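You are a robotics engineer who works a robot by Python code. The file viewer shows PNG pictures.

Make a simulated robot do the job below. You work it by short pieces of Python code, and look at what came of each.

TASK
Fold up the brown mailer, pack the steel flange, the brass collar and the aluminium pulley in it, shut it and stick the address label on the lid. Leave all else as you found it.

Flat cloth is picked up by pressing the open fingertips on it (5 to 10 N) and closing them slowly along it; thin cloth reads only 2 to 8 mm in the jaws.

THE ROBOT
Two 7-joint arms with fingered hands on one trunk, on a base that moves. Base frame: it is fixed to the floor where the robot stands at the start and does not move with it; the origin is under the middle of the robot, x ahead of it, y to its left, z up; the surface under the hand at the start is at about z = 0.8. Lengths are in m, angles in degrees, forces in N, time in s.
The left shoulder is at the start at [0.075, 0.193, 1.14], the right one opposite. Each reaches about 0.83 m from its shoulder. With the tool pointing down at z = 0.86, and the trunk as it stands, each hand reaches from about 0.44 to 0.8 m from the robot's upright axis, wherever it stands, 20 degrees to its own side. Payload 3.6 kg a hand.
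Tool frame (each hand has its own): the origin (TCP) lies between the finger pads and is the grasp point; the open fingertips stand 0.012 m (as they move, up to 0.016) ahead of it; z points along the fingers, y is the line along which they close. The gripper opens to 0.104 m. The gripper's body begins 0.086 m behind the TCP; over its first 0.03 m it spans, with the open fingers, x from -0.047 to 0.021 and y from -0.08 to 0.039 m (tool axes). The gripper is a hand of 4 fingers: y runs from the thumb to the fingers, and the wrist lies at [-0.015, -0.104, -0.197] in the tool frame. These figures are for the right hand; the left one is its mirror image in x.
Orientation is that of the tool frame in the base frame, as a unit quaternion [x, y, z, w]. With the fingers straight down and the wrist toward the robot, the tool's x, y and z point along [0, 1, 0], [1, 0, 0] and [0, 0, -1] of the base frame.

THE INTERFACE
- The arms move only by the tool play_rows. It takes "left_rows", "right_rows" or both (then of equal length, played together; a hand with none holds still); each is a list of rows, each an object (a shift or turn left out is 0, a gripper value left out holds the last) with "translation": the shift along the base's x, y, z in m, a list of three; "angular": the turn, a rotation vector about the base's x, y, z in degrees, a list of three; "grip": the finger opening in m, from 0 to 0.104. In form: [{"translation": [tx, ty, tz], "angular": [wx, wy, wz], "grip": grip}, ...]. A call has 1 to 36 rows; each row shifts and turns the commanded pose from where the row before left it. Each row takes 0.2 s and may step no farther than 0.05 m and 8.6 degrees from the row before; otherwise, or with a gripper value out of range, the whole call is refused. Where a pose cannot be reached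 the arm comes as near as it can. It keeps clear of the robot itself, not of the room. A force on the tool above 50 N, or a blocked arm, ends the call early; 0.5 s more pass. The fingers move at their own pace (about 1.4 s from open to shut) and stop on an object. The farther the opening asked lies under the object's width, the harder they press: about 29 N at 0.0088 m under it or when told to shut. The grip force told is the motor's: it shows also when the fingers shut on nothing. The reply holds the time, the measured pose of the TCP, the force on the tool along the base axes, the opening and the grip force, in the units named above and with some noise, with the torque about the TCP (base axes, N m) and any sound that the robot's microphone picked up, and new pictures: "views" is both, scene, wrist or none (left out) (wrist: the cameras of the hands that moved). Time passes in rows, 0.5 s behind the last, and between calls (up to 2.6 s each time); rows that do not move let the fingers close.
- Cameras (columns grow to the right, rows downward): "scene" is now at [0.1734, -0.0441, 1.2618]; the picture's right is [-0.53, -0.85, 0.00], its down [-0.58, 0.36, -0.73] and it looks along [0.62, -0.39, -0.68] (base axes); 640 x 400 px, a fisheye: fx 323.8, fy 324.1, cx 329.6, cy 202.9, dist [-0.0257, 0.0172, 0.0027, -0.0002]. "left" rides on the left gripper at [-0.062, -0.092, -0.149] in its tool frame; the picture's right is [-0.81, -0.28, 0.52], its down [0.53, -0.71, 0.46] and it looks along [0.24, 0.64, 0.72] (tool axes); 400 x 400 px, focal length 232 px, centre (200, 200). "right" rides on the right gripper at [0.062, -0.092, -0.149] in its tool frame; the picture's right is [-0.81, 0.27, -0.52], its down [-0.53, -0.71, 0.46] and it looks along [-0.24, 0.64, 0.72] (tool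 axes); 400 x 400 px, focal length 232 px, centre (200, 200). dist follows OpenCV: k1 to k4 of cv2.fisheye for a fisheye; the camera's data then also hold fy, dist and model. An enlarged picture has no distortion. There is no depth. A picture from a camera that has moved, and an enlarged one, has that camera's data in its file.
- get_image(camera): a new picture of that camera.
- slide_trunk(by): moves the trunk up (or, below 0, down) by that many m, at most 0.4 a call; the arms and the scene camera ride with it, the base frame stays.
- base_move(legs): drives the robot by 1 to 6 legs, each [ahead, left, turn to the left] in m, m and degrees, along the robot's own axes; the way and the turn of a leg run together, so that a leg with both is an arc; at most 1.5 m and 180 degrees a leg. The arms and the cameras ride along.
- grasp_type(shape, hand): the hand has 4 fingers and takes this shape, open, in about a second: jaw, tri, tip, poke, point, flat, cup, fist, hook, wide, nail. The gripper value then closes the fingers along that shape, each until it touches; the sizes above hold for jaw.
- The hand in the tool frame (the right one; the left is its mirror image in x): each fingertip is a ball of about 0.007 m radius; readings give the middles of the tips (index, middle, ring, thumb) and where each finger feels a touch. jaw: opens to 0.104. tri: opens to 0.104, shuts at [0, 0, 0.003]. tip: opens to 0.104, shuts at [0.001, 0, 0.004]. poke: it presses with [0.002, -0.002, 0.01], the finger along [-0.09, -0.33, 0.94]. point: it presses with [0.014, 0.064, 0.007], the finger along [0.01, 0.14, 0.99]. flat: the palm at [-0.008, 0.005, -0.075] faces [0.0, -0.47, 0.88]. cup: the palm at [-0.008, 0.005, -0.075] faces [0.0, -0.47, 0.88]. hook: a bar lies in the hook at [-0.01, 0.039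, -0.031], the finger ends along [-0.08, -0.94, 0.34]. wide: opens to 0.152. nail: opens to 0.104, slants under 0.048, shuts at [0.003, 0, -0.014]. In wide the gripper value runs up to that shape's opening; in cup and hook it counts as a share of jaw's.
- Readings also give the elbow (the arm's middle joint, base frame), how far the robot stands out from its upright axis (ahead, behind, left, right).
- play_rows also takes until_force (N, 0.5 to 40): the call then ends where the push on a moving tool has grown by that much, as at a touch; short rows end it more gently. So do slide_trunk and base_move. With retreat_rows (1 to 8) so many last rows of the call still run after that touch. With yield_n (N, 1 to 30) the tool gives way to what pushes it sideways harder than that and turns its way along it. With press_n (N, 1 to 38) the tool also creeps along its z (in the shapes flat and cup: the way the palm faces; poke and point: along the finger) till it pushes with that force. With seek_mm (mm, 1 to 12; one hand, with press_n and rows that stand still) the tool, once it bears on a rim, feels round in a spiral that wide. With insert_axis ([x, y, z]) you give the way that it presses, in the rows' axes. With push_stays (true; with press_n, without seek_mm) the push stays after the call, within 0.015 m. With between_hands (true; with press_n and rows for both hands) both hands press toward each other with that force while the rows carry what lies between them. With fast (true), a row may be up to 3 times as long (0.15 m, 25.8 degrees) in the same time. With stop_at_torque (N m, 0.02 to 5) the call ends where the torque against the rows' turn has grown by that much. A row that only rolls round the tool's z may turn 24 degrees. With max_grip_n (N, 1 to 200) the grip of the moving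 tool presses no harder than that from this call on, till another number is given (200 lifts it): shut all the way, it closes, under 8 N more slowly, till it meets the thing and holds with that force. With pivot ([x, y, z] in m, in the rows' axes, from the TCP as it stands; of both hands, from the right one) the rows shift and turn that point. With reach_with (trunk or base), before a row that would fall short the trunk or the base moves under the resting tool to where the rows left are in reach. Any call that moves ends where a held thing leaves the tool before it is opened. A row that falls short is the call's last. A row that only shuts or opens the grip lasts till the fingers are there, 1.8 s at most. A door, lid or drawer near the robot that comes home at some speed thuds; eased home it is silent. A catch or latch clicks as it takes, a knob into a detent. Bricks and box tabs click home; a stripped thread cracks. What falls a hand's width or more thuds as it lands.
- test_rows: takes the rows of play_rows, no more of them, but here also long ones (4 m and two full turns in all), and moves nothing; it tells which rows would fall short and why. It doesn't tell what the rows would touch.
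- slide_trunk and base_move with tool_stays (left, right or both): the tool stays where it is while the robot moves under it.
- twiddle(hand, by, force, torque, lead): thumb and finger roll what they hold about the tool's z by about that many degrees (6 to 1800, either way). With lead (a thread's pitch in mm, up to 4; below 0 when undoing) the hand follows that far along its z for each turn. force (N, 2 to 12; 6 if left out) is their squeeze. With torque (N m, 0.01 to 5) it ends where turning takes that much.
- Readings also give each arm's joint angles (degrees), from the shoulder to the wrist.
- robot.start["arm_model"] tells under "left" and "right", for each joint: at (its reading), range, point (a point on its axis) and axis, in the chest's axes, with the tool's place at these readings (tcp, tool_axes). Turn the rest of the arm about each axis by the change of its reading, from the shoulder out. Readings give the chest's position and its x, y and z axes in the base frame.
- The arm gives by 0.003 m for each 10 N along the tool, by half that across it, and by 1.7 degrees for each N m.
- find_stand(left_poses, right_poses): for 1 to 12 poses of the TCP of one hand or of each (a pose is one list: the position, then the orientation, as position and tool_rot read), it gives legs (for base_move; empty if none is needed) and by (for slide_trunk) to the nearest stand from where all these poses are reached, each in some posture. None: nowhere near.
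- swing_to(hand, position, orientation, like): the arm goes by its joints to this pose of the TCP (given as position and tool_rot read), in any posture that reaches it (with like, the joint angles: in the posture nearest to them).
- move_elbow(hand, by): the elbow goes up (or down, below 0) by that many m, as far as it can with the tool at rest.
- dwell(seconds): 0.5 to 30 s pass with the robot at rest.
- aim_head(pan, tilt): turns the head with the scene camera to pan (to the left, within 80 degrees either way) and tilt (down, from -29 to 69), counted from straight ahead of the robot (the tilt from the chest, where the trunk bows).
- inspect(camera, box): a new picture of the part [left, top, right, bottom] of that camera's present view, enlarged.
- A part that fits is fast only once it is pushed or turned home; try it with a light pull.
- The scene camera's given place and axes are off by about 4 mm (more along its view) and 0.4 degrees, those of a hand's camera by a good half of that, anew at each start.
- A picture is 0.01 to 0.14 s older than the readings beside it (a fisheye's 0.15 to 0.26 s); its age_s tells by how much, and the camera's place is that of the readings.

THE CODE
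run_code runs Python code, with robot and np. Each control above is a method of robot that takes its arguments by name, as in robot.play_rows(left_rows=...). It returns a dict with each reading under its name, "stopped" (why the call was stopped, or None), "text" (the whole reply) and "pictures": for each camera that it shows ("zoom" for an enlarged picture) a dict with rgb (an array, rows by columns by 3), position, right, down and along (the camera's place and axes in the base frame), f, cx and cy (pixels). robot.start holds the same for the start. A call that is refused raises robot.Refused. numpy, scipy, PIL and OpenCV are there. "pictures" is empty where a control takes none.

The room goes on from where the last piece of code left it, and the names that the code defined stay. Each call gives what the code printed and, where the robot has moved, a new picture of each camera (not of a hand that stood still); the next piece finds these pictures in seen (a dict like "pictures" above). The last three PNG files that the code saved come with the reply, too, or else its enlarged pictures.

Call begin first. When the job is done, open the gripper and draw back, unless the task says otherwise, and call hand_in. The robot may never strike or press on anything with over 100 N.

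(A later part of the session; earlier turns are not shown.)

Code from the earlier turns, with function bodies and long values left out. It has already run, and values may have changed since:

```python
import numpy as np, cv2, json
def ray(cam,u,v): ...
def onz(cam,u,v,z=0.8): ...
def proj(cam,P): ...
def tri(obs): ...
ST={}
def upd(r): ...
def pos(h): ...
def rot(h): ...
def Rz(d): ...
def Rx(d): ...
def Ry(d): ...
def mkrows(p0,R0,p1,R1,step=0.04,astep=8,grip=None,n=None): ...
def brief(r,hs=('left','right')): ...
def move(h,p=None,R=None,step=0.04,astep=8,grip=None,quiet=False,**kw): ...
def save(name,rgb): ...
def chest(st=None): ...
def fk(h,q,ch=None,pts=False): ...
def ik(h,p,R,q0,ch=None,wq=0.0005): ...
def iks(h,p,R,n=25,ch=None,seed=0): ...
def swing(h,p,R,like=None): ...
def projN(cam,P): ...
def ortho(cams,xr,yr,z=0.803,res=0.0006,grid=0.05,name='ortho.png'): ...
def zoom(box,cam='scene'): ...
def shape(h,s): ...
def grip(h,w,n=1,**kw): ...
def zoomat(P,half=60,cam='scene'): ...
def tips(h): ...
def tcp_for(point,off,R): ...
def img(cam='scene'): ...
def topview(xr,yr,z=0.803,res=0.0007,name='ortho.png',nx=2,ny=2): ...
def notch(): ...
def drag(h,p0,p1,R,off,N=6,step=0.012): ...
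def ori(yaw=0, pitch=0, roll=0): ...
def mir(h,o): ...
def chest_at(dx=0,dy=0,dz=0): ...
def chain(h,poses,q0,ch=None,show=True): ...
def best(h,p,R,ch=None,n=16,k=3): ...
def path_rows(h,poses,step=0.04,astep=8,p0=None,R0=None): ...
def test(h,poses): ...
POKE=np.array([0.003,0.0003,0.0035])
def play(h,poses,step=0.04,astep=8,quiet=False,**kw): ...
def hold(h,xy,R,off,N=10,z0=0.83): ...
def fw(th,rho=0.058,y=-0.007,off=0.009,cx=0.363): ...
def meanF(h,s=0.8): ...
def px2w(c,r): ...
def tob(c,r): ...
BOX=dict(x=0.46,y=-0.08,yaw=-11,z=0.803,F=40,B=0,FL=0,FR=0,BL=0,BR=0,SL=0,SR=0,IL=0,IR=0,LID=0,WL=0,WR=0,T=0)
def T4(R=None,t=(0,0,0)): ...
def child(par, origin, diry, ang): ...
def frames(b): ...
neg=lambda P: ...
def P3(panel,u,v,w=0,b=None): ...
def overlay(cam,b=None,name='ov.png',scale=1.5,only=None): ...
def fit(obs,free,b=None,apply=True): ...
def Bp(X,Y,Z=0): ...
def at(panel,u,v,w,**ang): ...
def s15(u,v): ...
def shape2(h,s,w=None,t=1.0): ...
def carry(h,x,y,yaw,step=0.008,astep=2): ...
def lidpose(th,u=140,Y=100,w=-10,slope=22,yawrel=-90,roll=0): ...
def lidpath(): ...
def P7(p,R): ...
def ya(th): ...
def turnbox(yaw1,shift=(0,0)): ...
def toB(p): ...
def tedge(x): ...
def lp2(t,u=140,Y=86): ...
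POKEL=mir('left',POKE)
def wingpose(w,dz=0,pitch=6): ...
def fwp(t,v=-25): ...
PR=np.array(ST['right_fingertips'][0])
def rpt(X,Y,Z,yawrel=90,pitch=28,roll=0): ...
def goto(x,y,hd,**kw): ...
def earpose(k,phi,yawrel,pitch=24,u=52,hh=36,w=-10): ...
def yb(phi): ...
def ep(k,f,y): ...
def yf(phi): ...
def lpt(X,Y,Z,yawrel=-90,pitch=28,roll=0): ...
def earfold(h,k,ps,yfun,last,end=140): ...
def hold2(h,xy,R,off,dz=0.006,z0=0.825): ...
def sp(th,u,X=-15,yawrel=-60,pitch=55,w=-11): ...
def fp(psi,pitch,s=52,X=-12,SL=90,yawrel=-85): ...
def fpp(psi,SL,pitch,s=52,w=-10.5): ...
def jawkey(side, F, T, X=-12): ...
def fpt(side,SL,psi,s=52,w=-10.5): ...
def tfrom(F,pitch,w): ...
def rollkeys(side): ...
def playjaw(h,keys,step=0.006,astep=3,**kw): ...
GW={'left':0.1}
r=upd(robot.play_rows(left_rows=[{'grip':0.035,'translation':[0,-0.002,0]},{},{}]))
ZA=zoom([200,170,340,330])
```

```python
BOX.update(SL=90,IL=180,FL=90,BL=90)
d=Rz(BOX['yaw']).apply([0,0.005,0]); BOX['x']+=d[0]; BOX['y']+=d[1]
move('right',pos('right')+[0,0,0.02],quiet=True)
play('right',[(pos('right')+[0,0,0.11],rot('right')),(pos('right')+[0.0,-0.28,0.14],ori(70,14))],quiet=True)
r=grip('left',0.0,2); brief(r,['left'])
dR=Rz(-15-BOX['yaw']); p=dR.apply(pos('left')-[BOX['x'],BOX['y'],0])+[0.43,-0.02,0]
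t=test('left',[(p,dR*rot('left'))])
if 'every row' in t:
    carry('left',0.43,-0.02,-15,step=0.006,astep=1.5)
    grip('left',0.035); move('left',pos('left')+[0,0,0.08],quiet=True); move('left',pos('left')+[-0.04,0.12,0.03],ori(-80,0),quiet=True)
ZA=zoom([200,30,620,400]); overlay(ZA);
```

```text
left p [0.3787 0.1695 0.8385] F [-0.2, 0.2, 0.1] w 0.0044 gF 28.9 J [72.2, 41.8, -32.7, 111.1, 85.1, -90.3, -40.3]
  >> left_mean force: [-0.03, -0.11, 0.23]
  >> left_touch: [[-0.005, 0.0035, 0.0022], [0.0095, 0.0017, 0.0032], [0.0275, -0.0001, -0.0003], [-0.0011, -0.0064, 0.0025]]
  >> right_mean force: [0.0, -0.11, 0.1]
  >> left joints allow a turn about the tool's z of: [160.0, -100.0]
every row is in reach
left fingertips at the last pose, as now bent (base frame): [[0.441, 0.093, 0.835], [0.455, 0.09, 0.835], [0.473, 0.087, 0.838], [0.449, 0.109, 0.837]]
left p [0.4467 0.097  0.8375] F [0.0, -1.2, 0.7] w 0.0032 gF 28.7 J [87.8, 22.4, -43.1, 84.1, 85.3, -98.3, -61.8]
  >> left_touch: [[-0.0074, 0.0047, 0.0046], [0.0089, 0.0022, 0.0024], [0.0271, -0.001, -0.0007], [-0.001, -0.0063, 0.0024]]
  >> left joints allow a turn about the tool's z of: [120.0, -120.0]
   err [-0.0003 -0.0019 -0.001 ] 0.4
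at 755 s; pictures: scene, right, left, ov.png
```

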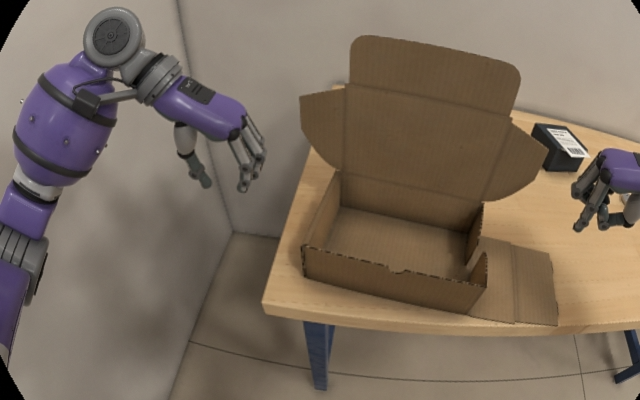

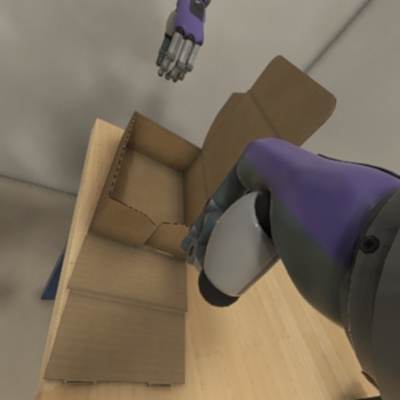

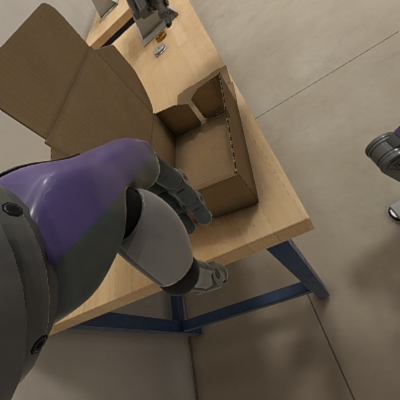

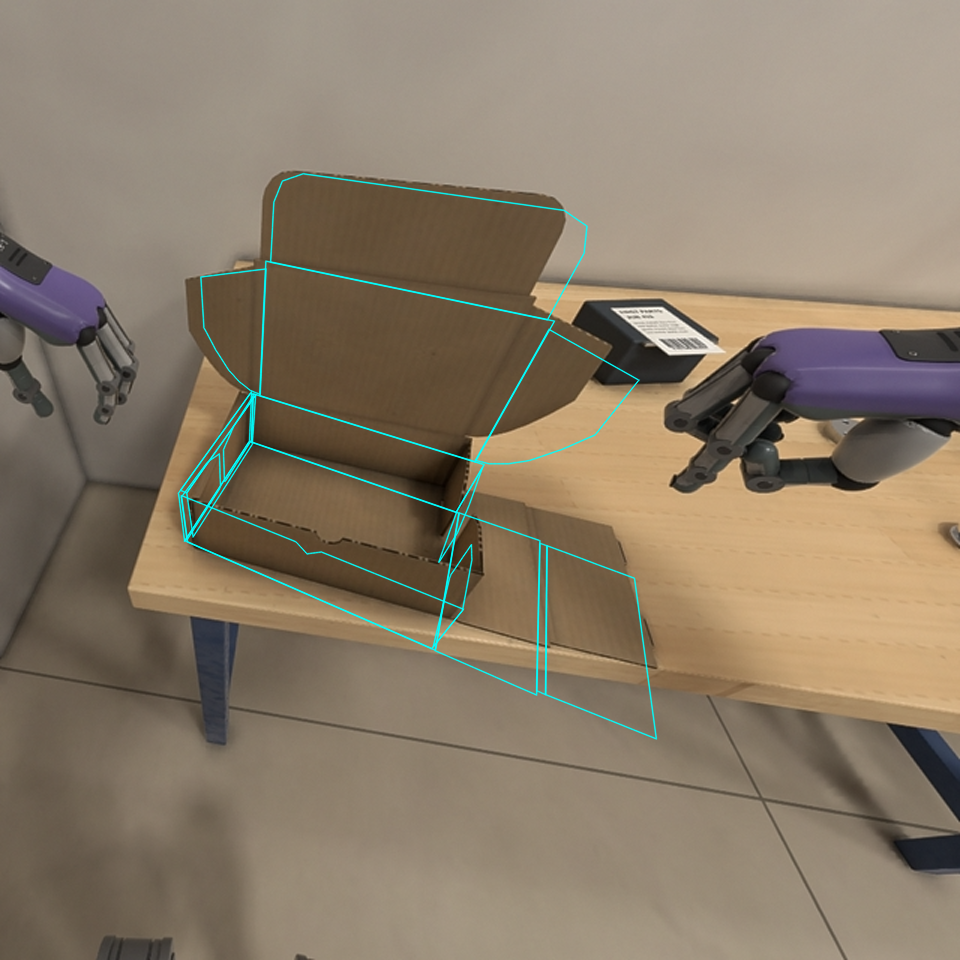

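```python
BOX.update(x=0.445,y=-0.02,yaw=-5)
fit([(ZA,('IR',75.5,73.5),s15(611,526)),(ZA,('IR',75.5,-73.5),s15(656,666)),(ZA,('SR',78.5,80),s15(526,503)),(ZA,('WR',68.5,123.5),s15(612,347)),(ZA,('LID',154,-112.5),s15(535,298)),(ZA,('LID',154,112.5),s15(259,262)),(ZA,('BR',0,75),s15(470,440)),(ZA,('BR',74.5,7),s15(445,536)),(ZA,('F',66,0),s15(328,541)),(ZA,('F',77,120.5),s15(482,573)),(ZA,('FR',74.5,-59.5),s15(476,520)),(ZA,('SL',0,80),s15(190,543))],['x','y','yaw','B','LID','F','BR','FR'])
shape2('left','poke')
RL=ori(BOX['yaw']-72,5); RR=ori(BOX['yaw']+85,5)
psl=[(tcp_for(Bp(-15,55,130),POKEL,RL),RL),(tcp_for(Bp(-15,55,10),POKEL,RL),RL)]
psr=[(tcp_for(Bp(-45,-85,130),POKE,RR),RR),(tcp_for(Bp(-45,-85,48),POKE,RR),RR),(tcp_for(Bp(-110,-80,48),POKE,RR),RR)]
t=test('left',psl); t2=test('right',psr)
if 'every row' in t and 'every row' in t2:
    play('left',psl[:1],quiet=True); hold2('left',Bp(-15,55)[:2],RL,POKEL,0.001)
    play('right',psr[:2],step=0.025,quiet=True); play('right',psr[2:],step=0.005)
    play('right',[(pos('right')+[0.015,0,0.01],RR),(pos('right')+[0.015,0,0.07],RR),(pos('right')+[0.02,-0.2,0.08],RR)],quiet=True)
ZA=zoom([230,30,620,400]); overlay(ZA,dict(BOX,yaw=-18));
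```

```text
{'x': 0.4463, 'y': -0.0237, 'yaw': -6.6094, 'B': 91.4958, 'LID': 0.3565, 'F': 90.9102, 'BR': 93.2323, 'FR': 84.2729} res [ 0.5  0.6 -0.1  1.8 -0.3 -0.   0.2 -0.6  0.5  0.  -3.4 -1.7  0.9  0.   0.  -0.  -1.3 -0.4 -0.3 -0.2  1.  -3.2  3.   1.8]
left poke 0.0 [[-0.0039, -0.0097, -0.0011], [0.0086, -0.0045, -0.0471], [0.025, -0.0071, -0.0551], [-0.0157, 0.0059, -0.0388]]
every row is in reach
left fingertips at the last pose, as now bent (base frame): [[0.436, 0.042, 0.816], [0.449, 0.042, 0.862], [0.464, 0.049, 0.87], [0.428, 0.026, 0.854]]
every row is in reach
right fingertips at the last pose, as now bent (base frame): [[0.326, -0.091, 0.854], [0.337, -0.099, 0.902], [0.352, -0.107, 0.91], [0.323, -0.095, 0.896]]
left hold [-0.57, 1.66, 3.51] [-17.5  58.1   8.2]
right p [ 0.3292 -0.0911  0.8542] F [3.0, 1.0, 1.9] w 0.0 gF 0.2 J [71.7, 69.7, -45.1, 136.2, 86.4, -57.4, -15.7]
  >> left_touch: [[-0.0067, -0.0012, 0.0094], -, -, -]
  >> right_touch: [[0.0104, 0.0096, -0.0202], -, -, [0.0042, -0.0309, -0.0258]]
  >> right joints allow a turn about the tool's z of: [20.0, -200.0]
   err [-0.0014  0.0006 -0.0003] 0.1
at 773 s; pictures: scene, right, left, ov.png
```

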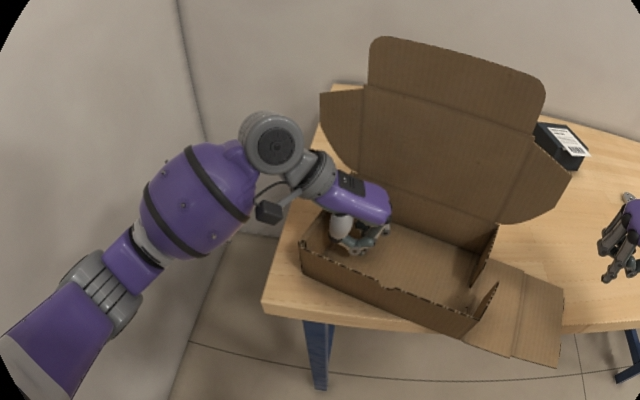

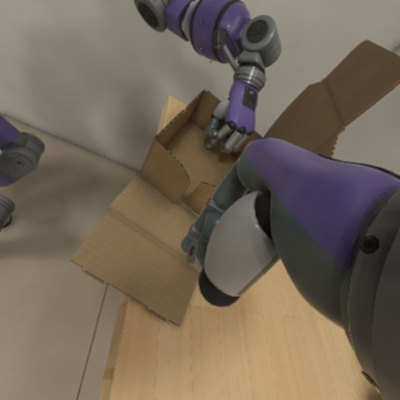

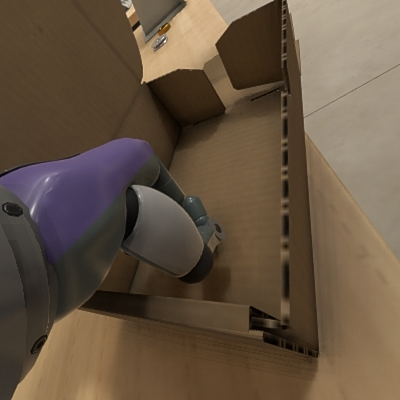

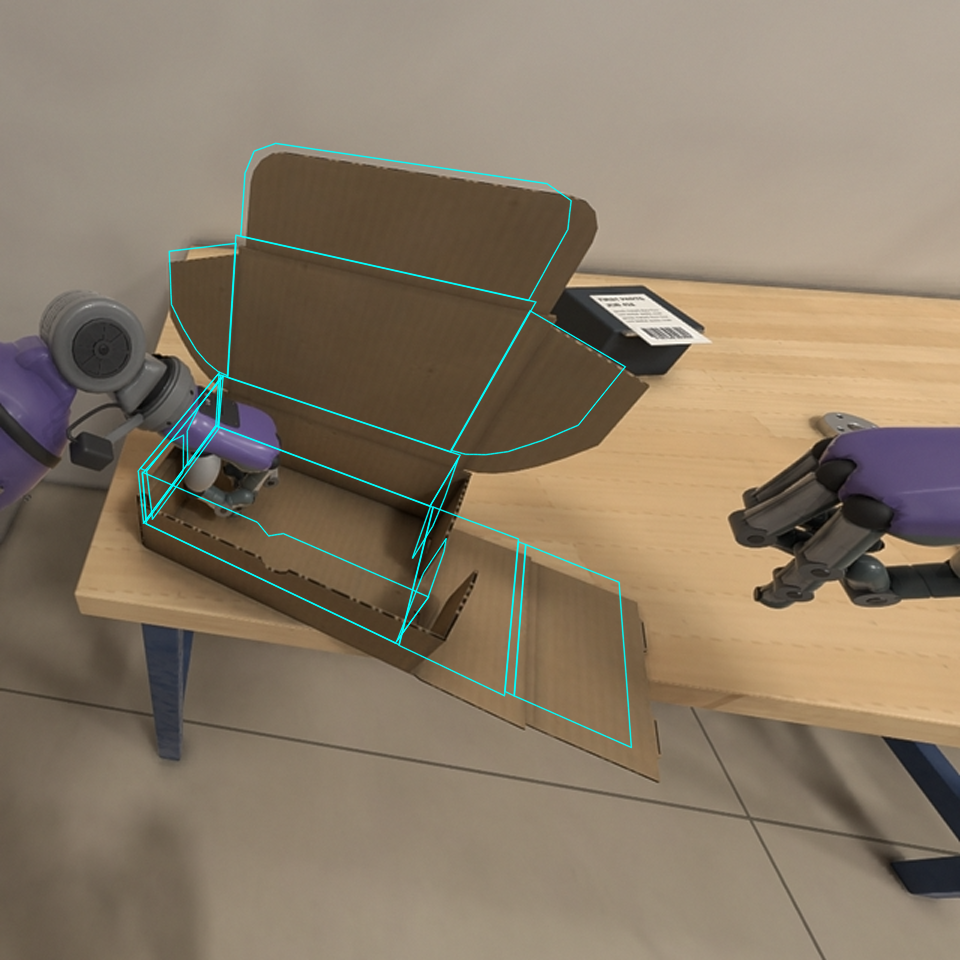

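```python
BOX.update(x=0.425,y=-0.03,yaw=-18,F=86,FR=75)
fit([(ZA,('IR',75.5,73.5),s15(637,603)),(ZA,('IR',75.5,-73.5),s15(659,779)),(ZA,('SR',78.5,-80),s15(524,727)),(ZA,('WR',68.5,123.5),s15(648,385)),(ZA,('LID',154,-112.5),s15(556,317)),(ZA,('LID',154,112.5),s15(240,247)),(ZA,('BR',0,75),s15(468,476)),(ZA,('BR',74.5,7),s15(425,574)),(ZA,('F',66,0),s15(279,573)),(ZA,('F',77,120.5),s15(444,638)),(ZA,('FR',74.5,-59.5),s15(474,571)),(ZA,('SL',0,80),s15(145,546))],['x','y','yaw','B','LID','F','BR','FR'])
play('left',[(pos('left')+[0,0,0.01],RL),(pos('left')+[-0.02,0,0.13],RL),(pos('left')+[-0.04,0.1,0.15],RL)],quiet=True)
shape2('left','jaw',0.104); shape2('left','poke',t=1.5); shape2('right','point',t=1.5)
goto(-0.11,0.02,-10)
RL=ori(BOX['yaw']-72,12)
t=test('left',[(tcp_for(Bp(-10,25,130),POKEL,RL),RL),(tcp_for(Bp(-10,25,10),POKEL,RL),RL)])
def spR(th,u,X=-15,yawrel=60,pitch=55,w=-11):
    b=dict(BOX,SR=th); p=P3('SR',u,X,w,b=b); R=ori(BOX['yaw']+yawrel,pitch); return tcp_for(p,PR,R),R
ps=[rpt(-60,-200,60,75,12)]+[ep('FR',f,yf(f)) for f in(60,100,138)]+[rpt(-40,-200,60,75,12),rpt(-120,-270,60,55,40),rpt(-120,-270,-40,55,60),spR(-13,135,-50,55,60),spR(15,130,-45,58,62),spR(45,126,-18,70,55),spR(88,125,-12,80,40)]
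t=test('right',ps); chain('right',ps,ST['right_joint angles']); print(P3('IR',50,-50),P3('IR',50,-73))
```

```text
{'x': 0.423, 'y': -0.0309, 'yaw': -16.8706, 'B': 89.6014, 'LID': 2.601, 'F': 84.874, 'BR': 94.521, 'FR': 77.9102} res [-0.3 -1.1  0.2  1.1  1.  -0.1  0.7 -0.9 -0.1  0.2 -0.7  0.1  1.9 -1.9 -1.   2.1 -3.5 -1.9  1.1  0.6  0.7 -1.3 -0.4  0.3]
left jaw 0.0975 [[-0.0054, 0.0559, 0.0041], [0.011, 0.0594, 0.0038], [0.0278, 0.0589, 0.0001], [-0.0011, -0.0588, 0.0021]]
left poke 0.0 [[-0.002, 0.0013, 0.0029], [0.0091, -0.0032, -0.046], [0.025, -0.0067, -0.0552], [-0.0057, -0.0031, -0.041]]
right point 0.0961 [[0.0139, 0.0623, 0.0005], [-0.0101, -0.0072, -0.058], [-0.025, -0.0096, -0.0625], [0.0188, 0.03, -0.0273]]
base [-0.1114, 0.0236, -10.3] None [0.525, 0.28, 0.445, 0.579]
every row is in reach
left fingertips at the last pose, as now bent (base frame): [[0.42, -0.004, 0.814], [0.431, 0.01, 0.862], [0.447, 0.016, 0.869], [0.416, 0.009, 0.856]]
every row is in reach
right fingertips at the last pose, as now bent (base frame): [[0.371, -0.161, 0.929], [0.352, -0.252, 0.929], [0.363, -0.264, 0.931], [0.349, -0.196, 0.93]]
0 [ 64.  76. -37. 117. 109. -52. -45.] e 0.0000 0.0 mg 27 elbow [-0.05 -0.49  1.02] wrist [ 0.22 -0.39  1.02]
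1 [ 71.  61. -44. 107. 100. -58. -46.] e 0.0000 0.0 mg 37 elbow [ 0.01 -0.46  0.97] wrist [ 0.28 -0.36  0.98]
2 [ 77.  57. -51. 108.  93. -55. -36.] e 0.0000 0.0 mg 36 elbow [ 0.04 -0.45  0.97] wrist [ 0.3  -0.33  0.98]
3 [ 81.  55. -57. 114.  84. -51. -22.] e 0.0000 0.0 mg 30 elbow [ 0.05 -0.45  0.97] wrist [ 0.29 -0.28  0.98]
4 [ 66.  72. -36. 113. 107. -56. -45.] e 0.0000 0.0 mg 31 elbow [-0.03 -0.48  1.01] wrist [ 0.24 -0.4   1.02]
5 [ 151.  121. -146.  125.  151.  -32.  -99.] e 0.0000 0.0 mg 1 elbow [-0.23 -0.43  1.  ] wrist [ 0.05 -0.43  0.91]
6 [ 142.  117. -146.  122.  163.  -31. -117.] e 0.0881 23.5 mg 1 elbow [-0.22 -0.44  1.03] wrist [ 0.03 -0.44  0.88]
7 [ 144.  102. -146.  122.  163.  -18. -107.] e 0.0969 30.4 mg 1 elbow [-0.15 -0.48  1.05] wrist [ 0.1  -0.43  0.91]
8 [ 151.  108. -146.  122.  163.  -25. -106.] e 0.0811 24.0 mg 1 elbow [-0.18 -0.47  1.03] wrist [ 0.09 -0.44  0.93]
9 [ 157.   94. -146.  120.  163.  -25.  -98.] e 0.0593 20.9 mg 1 elbow [-0.11 -0.49  1.07] wrist [ 0.16 -0.43  0.97]
10 [ 99.  69. -81. 102. 163. -39. -94.] e 0.0000 0.0 mg 1 elbow [ 0.01 -0.48  1.04] wrist [ 0.28 -0.4   0.97]
[ 0.3002 -0.2638  0.803 ] [ 0.2781 -0.2571  0.803 ]
at 787 s; pictures: scene, right, left
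```

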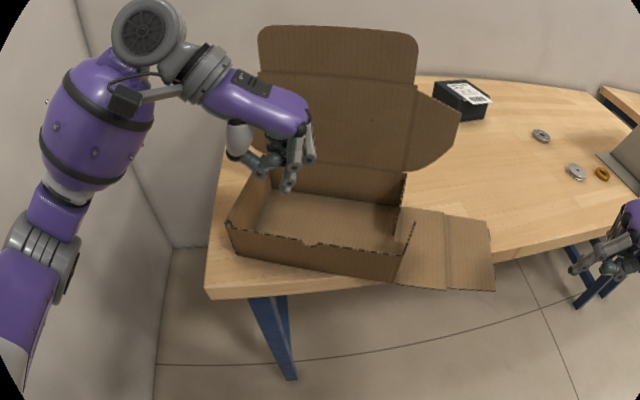

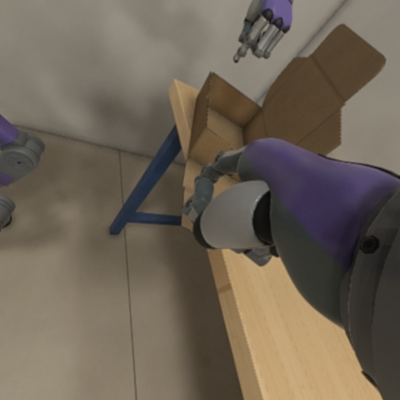

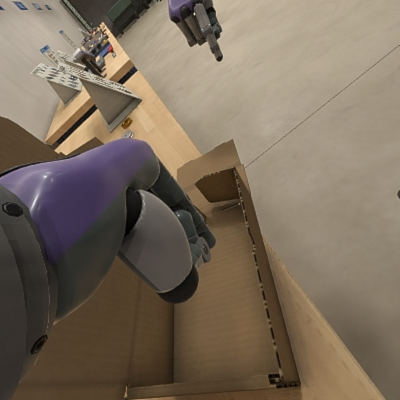

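```python
play('left',[(tcp_for(Bp(-10,25,130),POKEL,RL),RL)],quiet=True); hold2('left',Bp(-10,25)[:2],RL,POKEL,0.007)
play('right',[rpt(-60,-230,70,75,12),rpt(-45,-200,25,78,10),ep('FR',55,80)],step=0.025,quiet=True)
r=play('right',[ep('FR',f,yf(f)) for f in(70,85,100,115,128,139)],step=0.006,quiet=True,until_force=3.5); print(toB(tips('right')[0]).round(0),meanF('right',1.0))
play('right',[ep('FR',f,yf(f)) for f in(125,110,95,80)]+[rpt(-30,-190,40,78,12),rpt(-110,-180,55,55,25),rpt(-105,-95,55,45,25)],step=0.012,quiet=True)
play('right',[rpt(-89.5,-95,55,45,25)],step=0.004,quiet=True); print(toB(tips('right')[0]).round(1),meanF('right',0.6),ST.get('right_touch'))
play('right',[rpt(-115,-120,55,50,25),rpt(-120,-270,60,55,40)],step=0.02,quiet=True); print(ST['right_joint angles'])
BOX.update(F=90,FR=96)
ZA=zoom([260,140,510,340]); overlay(ZA);
```

```text
left hold [1.83, -0.39, 10.62] [-8.8 21.9  8.3]
[-32. -81.  15.] [ 0.33 -0.52  0.01]
right p [ 0.2348 -0.1966  0.8338] F [0.2, 0.8, -0.6] w 0.0961 gF 0.0 J [4.6, 63.6, 7.1, 143.8, 60.9, -33.6, -3.8]
  >> left_touch: [[-0.0067, -0.0088, 0.0065], -, -, -]
  >> right hand out of reach, approached as far as the arm can: row 25 (row 25: joint 4 at its end (1 is at the shoulder); short by 0.012 m and 1.0 degrees)
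  >> right joints allow a turn about the tool's z of: [0.0, -10.0]
   err [-0.0164 -0.066   0.0017] 7.7
right p [ 0.2417 -0.1907  0.8312] F [-0.8, -0.3, 0.2] w 0.0961 gF 0.0 J [8.5, 62.0, 3.5, 143.8, 58.0, -35.6, -1.7]
  >> left_touch: [[-0.0069, -0.0085, 0.0069], -, -, -]
  >> right hand out of reach, approached as far as the arm can: row 3 (row 3: joint 4 at its end (1 is at the shoulder); short by 0.005 m and 1.0 degrees)
  >> right joints allow a turn about the tool's z of: [0.0, -220.0]
   err [-0.0243 -0.0556 -0.0009] 7.2
[-103.8 -151.5   53.5] [-0.09 -0.07 -0.37] [[0.0175, 0.0687, 0.0045], None, None, None]
right p [ 0.2408 -0.1889  0.8314] F [-0.5, -0.1, 0.0] w 0.0961 gF 0.0 J [8.9, 61.8, 2.9, 143.5, 58.2, -35.2, -1.9]
  >> left_touch: [[-0.0071, -0.0084, 0.0056], -, -, -]
  >> right hand out of reach, approached as far as the arm can: row 1 (row 1: joint 4 at its end (1 is at the shoulder); short by 0.015 m and 1.0 degrees)
  >> right joints allow a turn about the tool's z of: [0.0, -220.0]
   err [0.0405 0.1065 0.0082] 15.1
[8.9, 61.8, 2.9, 143.5, 58.2, -35.2, -1.9]
at 810 s; pictures: scene, right, left, ov.png
```

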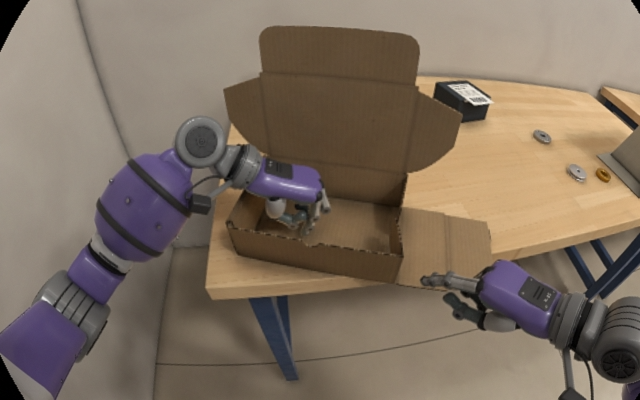

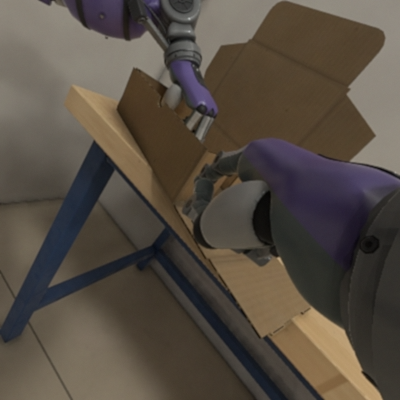

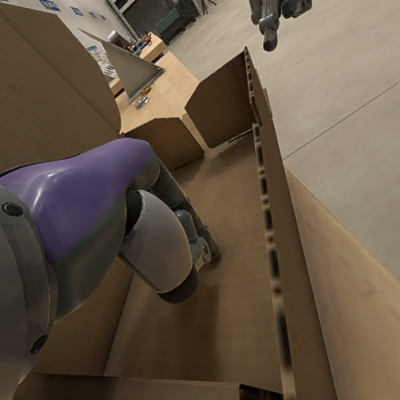

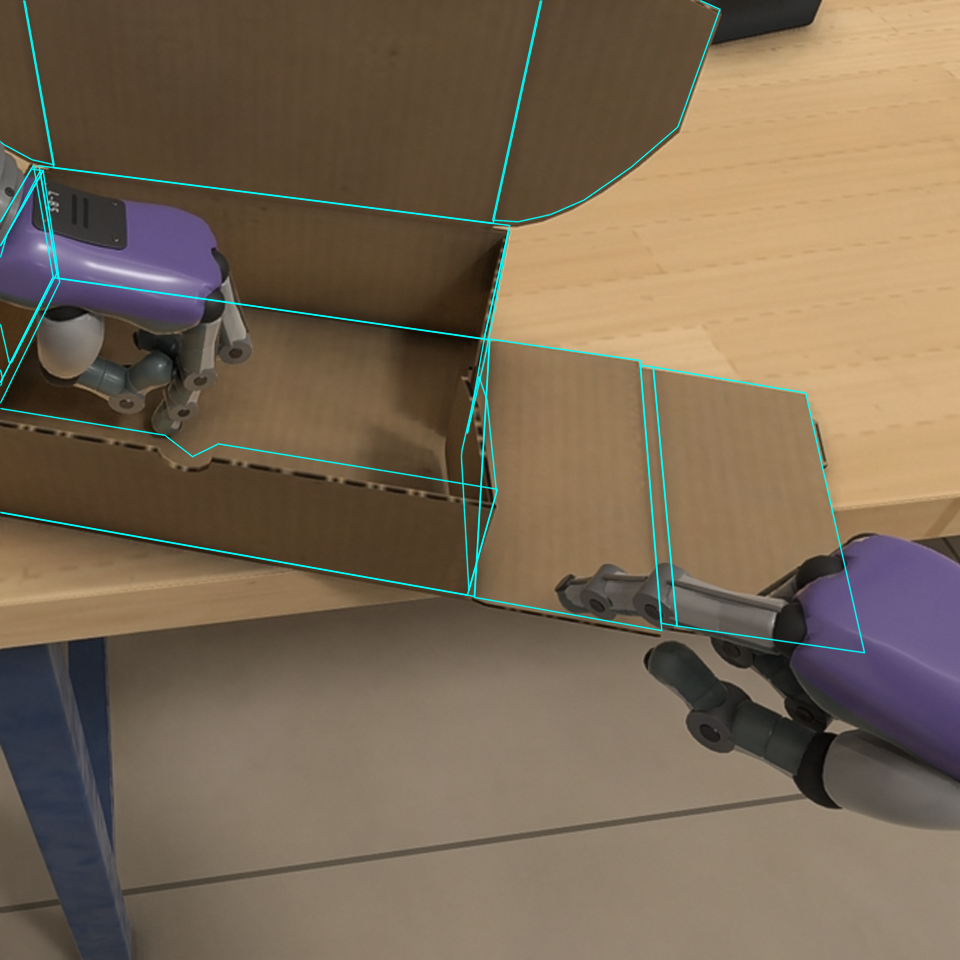

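```python
ps=[rpt(-105,-165,58,68,25),rpt(-105,-105,58,74,25),rpt(-89,-105,58,76,25),rpt(-108,-130,58,76,25),rpt(-120,-270,60,68,40)]
t=test('right',ps)
if 'every row' in t:
    play('right',ps[:2],step=0.015,quiet=True); play('right',[ps[2]],step=0.004,quiet=True); print(toB(tips('right')[0]).round(1),meanF('right',0.6),ST.get('right_touch'))
    play('right',ps[3:],step=0.02,quiet=True); print(ST['right_joint angles'])
ZA=zoom([260,140,510,340]); overlay(ZA);
ps=[rpt(-120,-270,-42,62,60),spR(-13,135,-50,60,60)]
arc=[spR(0,133,-50,60,62),spR(15,130,-42,62,62),spR(30,128,-28,66,60),spR(45,126,-18,72,55),spR(60,125,-14,76,50),spR(75,125,-12,80,45),spR(88,125,-12,82,40)]
t=test('right',ps+arc)
```

```text
every row is in reach
right fingertips at the last pose, as now bent (base frame): [[0.229, -0.256, 0.864], [0.191, -0.341, 0.864], [0.2, -0.354, 0.866], [0.2, -0.285, 0.865]]
[ -90.9 -106.2   57.2] [-1.21  0.45  0.06] [[0.0072, 0.0645, -0.0013], None, None, None]
[-2.7, 52.8, 26.0, 113.9, 132.1, -57.4, -83.2]
every row is in reach
right fingertips at the last pose, as now bent (base frame): [[0.372, -0.162, 0.929], [0.356, -0.254, 0.928], [0.367, -0.265, 0.93], [0.351, -0.198, 0.929]]
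at 816 s; pictures: scene, right, ov.png
```

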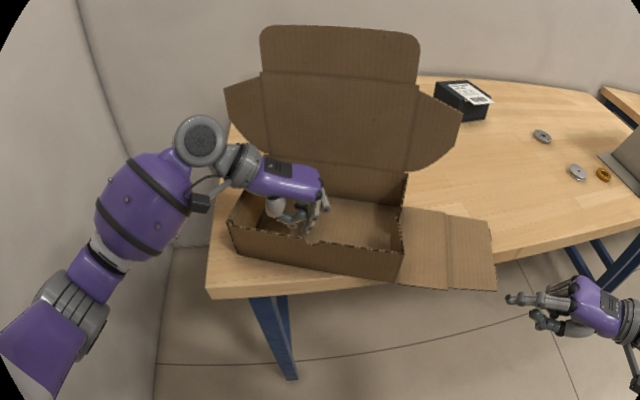

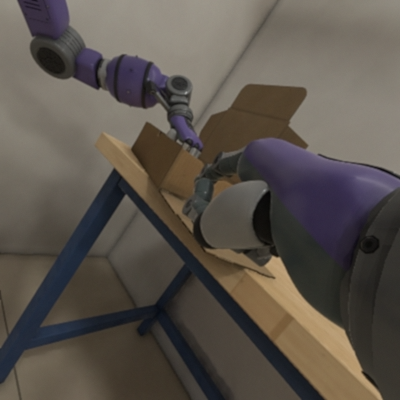

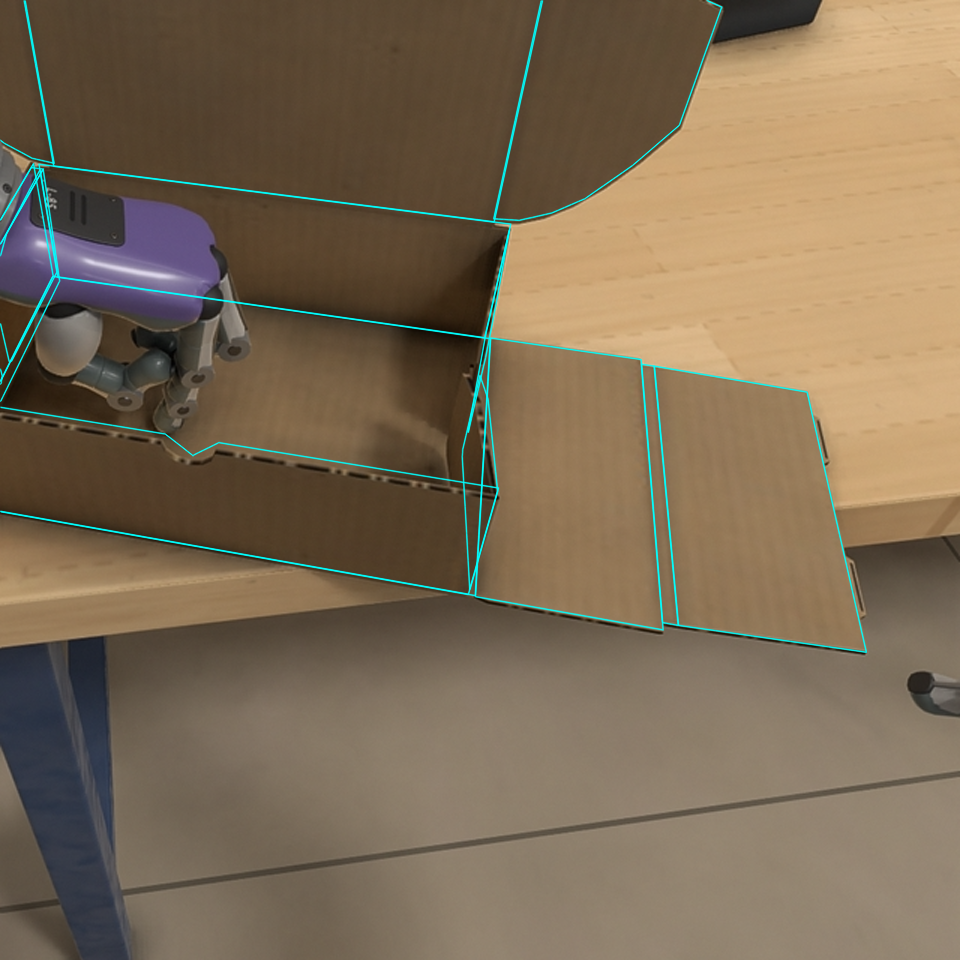

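```python
BOX.update(FR=99,F=89)
play('right',ps,step=0.02,quiet=True); print(meanF('right'))
ok=True
for seg in(arc[:2],arc[2:4],arc[4:]):
    r=play('right',seg,step=0.008,astep=4,quiet=True); F=meanF('right',0.6); print(toB(tips('right')[0]).round(0),F,ST.get('right_touch'))
    if np.linalg.norm(F)>4 or np.linalg.norm(F)<0.3: ok=False; break
ZA=zoom([260,110,510,340]); overlay(ZA,dict(BOX,SR=82,IR=14));
```

```text
[-0.02  0.43  0.08]
[ -43. -255.   21.] [-0.04  0.11 -0.75] [[0.0149, 0.0678, -0.0185], None, None, None]
[ -16. -220.   82.] [-0.69 -0.79 -0.81] [[0.0188, 0.0677, 0.0049], None, None, None]
[ -13. -139.  124.] [-0.67 -0.23 -0.28] [[0.018, 0.0672, 0.0047], None, None, None]
at 828 s; pictures: scene, right, ov.png
```

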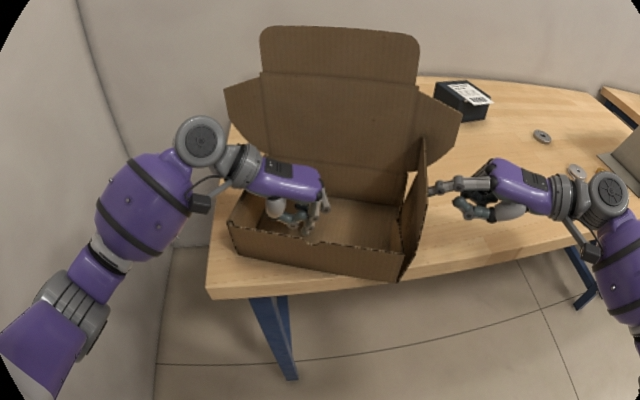

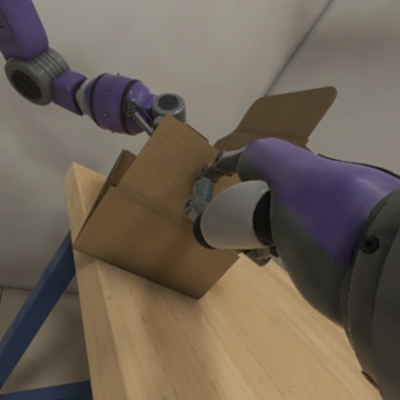

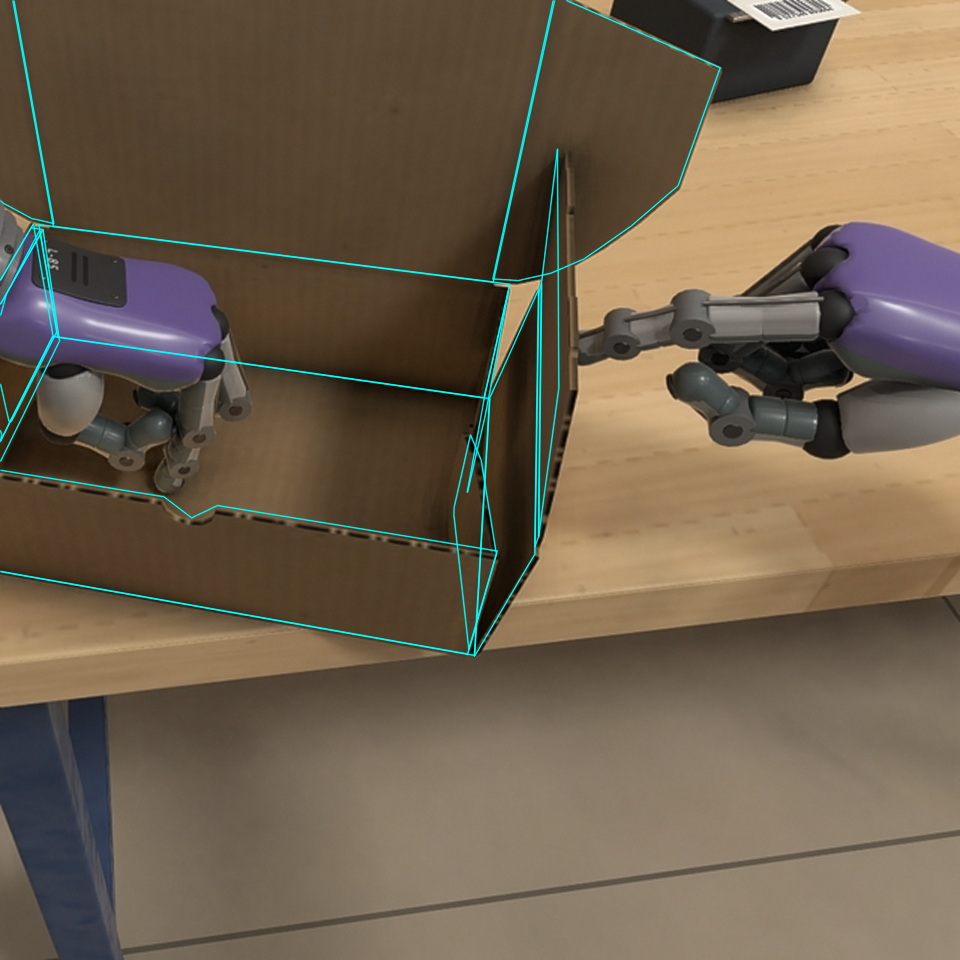

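```python
def fpR(psi,pitch,SR=90,s=52,w=-10.5):
    b=dict(BOX,SR=SR,IR=psi); p=P3('IR',s,-12,w,b=b); R=ori(BOX['yaw']+85,pitch); return tcp_for(p,PR,R),R
for seg in([(10,40),(25,37),(40,33)],[(55,28),(70,22),(85,16),(100,10)]):
    r=play('right',[fpR(*a) for a in seg],step=0.007,astep=4,quiet=True); F=meanF('right',0.6); print(toB(tips('right')[0]).round(0),F,ST.get('right_touch'))
    if np.linalg.norm(F)>6: break
ZA=zoom([260,110,510,340]); overlay(ZA,dict(BOX,SR=90,IR=98),'ov2.png');
play('right',[fpR(75,20),fpR(55,28,85),fpR(40,35,70),fpR(30,40,55),fpR(28,40,48,w=-25)],step=0.012,astep=5,quiet=True)
shape2('right','jaw',0.1); GW['right']=0.1
KR=rollkeys('R'); JK=[jawkey('R',k[1],k[2]) for k in KR]
t=test('right',[j[:2] for j in JK])
ZA=zoom([260,110,510,340]); overlay(ZA,dict(BOX,SR=65,IR=51));
```

```text
[-12. -97. 134.] [-1.04 -0.89  0.9 ] [[0.0179, 0.0674, 0.0052], None, None, None]
[-13. -67.  85.] [1.3  0.54 2.18] [[0.0136, 0.0621, 0.0047], None, None, None]
right jaw 0.0988 [[0.0069, 0.0568, 0.0022], [-0.0111, 0.0567, 0.0046], [-0.0269, 0.0577, -0.0001], [0.0002, -0.0589, 0.0021]]
every row is in reach
right fingertips at the last pose, as now bent (base frame): [[0.388, -0.084, 0.831], [0.405, -0.089, 0.83], [0.42, -0.092, 0.834], [0.361, -0.195, 0.835]]
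at 840 s; pictures: scene, right, ov2.png, ov.png
```

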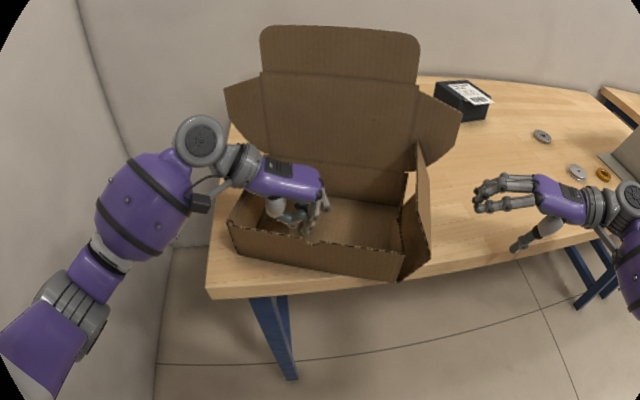

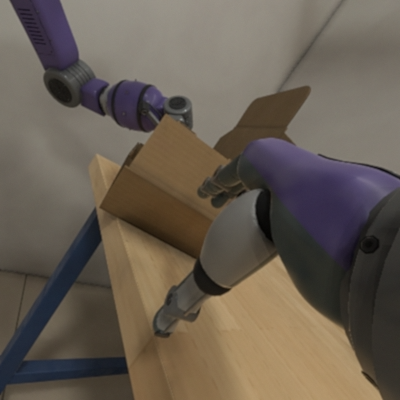

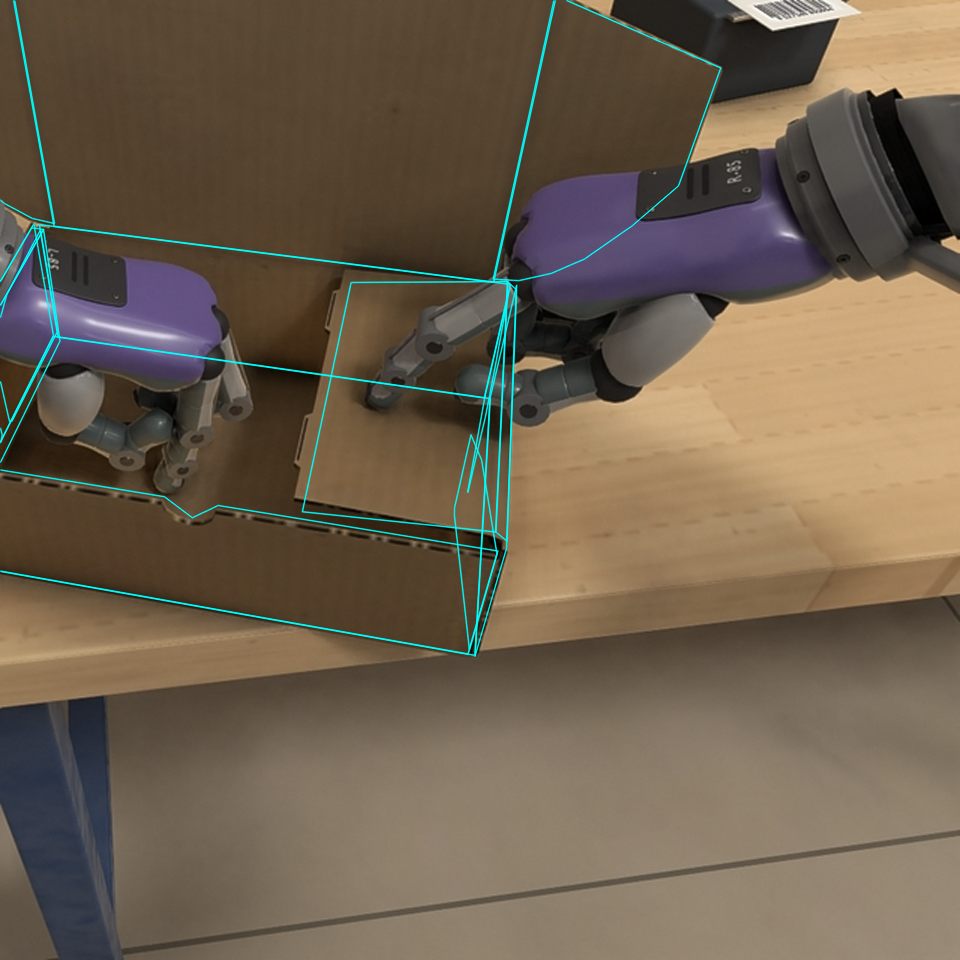

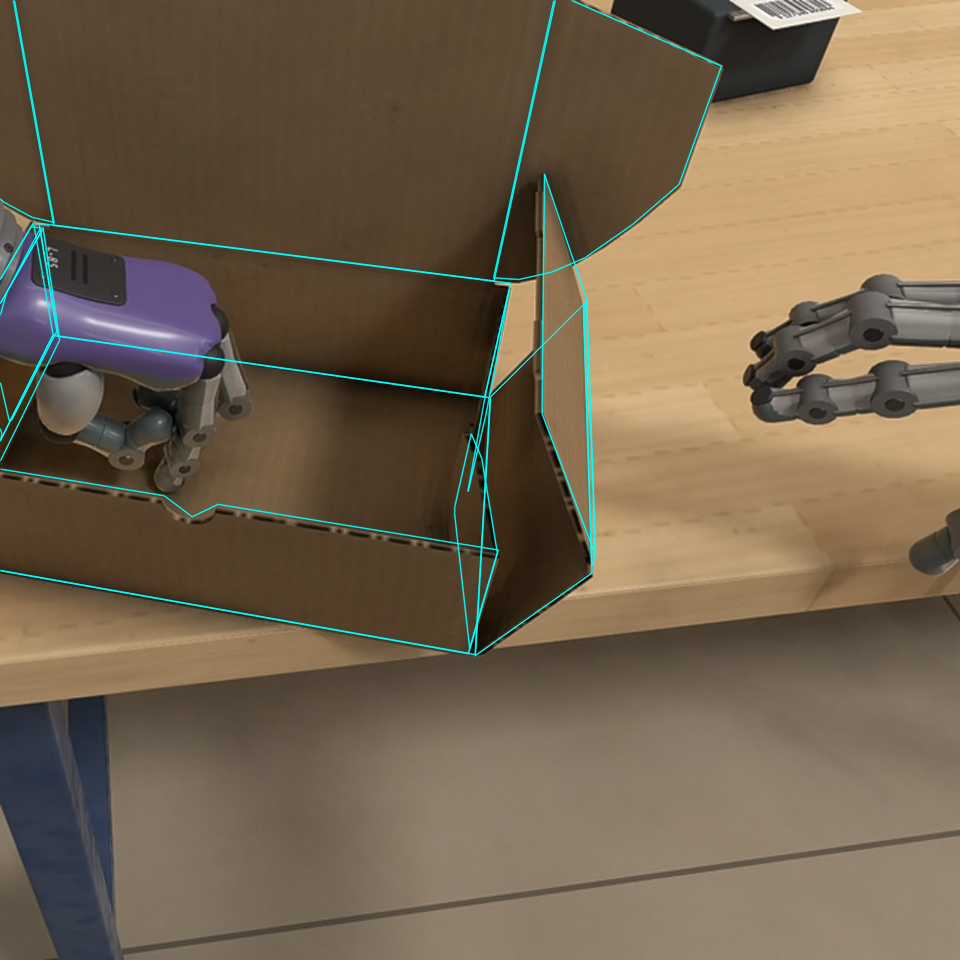

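```python
play('right',[JK[0][:2]],step=0.015,quiet=True)
r=playjaw('right',JK[1:8],max_grip_n=200); print(toB(tips('right')[1]).round(0),toB(tips('right')[3]).round(0))
ZA=zoom([300,150,480,320]); overlay(ZA,dict(BOX,SR=90,IR=122),'ov2.png');
if np.linalg.norm(r['right_contact_force'])<7:
    J2=[(j[0]+[0,0,dz],j[1],j[2]) for j,dz in zip(JK[8:],(0.0005,0.0015,0.003,0.004))]
    r=playjaw('right',J2); print(toB(tips('right')[1]).round(0),toB(tips('right')[3]).round(0))
    o=Rz(BOX['yaw']).apply([0,-0.0012,0]).tolist()
    r=upd(robot.play_rows(right_rows=[{'grip':0.0,'translation':o},{'translation':o},{'translation':o},{},{},{},{}])); brief(r,['right'])
    print(toB(tips('right')[1]).round(0),toB(tips('right')[3]).round(0))
ZA=zoom([300,150,480,320]); overlay(ZA,dict(BOX,SR=90,IR=180),only=['IR']);
```

```text
right p [ 0.3812 -0.1262  0.8522] F [-0.3, 0.5, 3.0] w 0.0541 gF 0.0 J [76.9, 40.4, -40.3, 99.1, 98.8, -65.7, -47.5]
  >> left_touch: [[-0.0072, -0.0074, 0.007], -, -, -]
  >> right_touch: [[0.006, 0.0317, 0.0073], [-0.0117, 0.0316, 0.0083], -, -]
  >> right joints allow a turn about the tool's z of: [190.0, -140.0]
[ -1. -68.  58.] [ -12. -131.   34.]
right p [ 0.3795 -0.1378  0.8395] F [0.2, 0.6, -0.2] w 0.0286 gF 11.7 J [89.0, 38.0, -51.6, 98.9, 86.8, -76.8, -34.5]
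STOPPED stopped in row 10 (right hand): the held thing left the tool; the commanded pose is now the measured one
  >> left_touch: [[-0.0056, -0.004, 0.0091], -, -, -]
  >> right_touch: [[0.0063, 0.0181, 0.005], [-0.0111, 0.0185, 0.0049], -, [0.0018, -0.0053, 0.0]]
  >> right joints allow a turn about the tool's z of: [190.0, -150.0]
  >> stopped in row 10 (right hand): the held thing left the tool; the commanded pose is now the measured one
[  0. -91.  34.] [ -11. -126.   35.]
right p [ 0.3778 -0.1415  0.8402] F [0.4, 1.7, 2.2] w 0.0225 gF 26.8 J [88.8, 38.4, -51.3, 99.0, 87.2, -76.9, -35.0]
  >> left_mean force: [-0.01, 0.25, 2.63]
  >> left_touch: [[-0.0061, -0.0047, 0.009], -, -, -]
  >> right_mean force: [0.68, 1.86, 2.39]
  >> right_touch: [[0.0058, 0.0171, 0.0059], [-0.011, 0.0175, 0.0048], [-0.0279, 0.0168, 0.0013], [0.0001, -0.0051, 0.0009]]
  >> right joints allow a turn about the tool's z of: [210.0, -150.0]
[ -0. -97.  34.] [ -12. -129.   35.]
at 853 s; pictures: scene, right, ov2.png, ov.png
```

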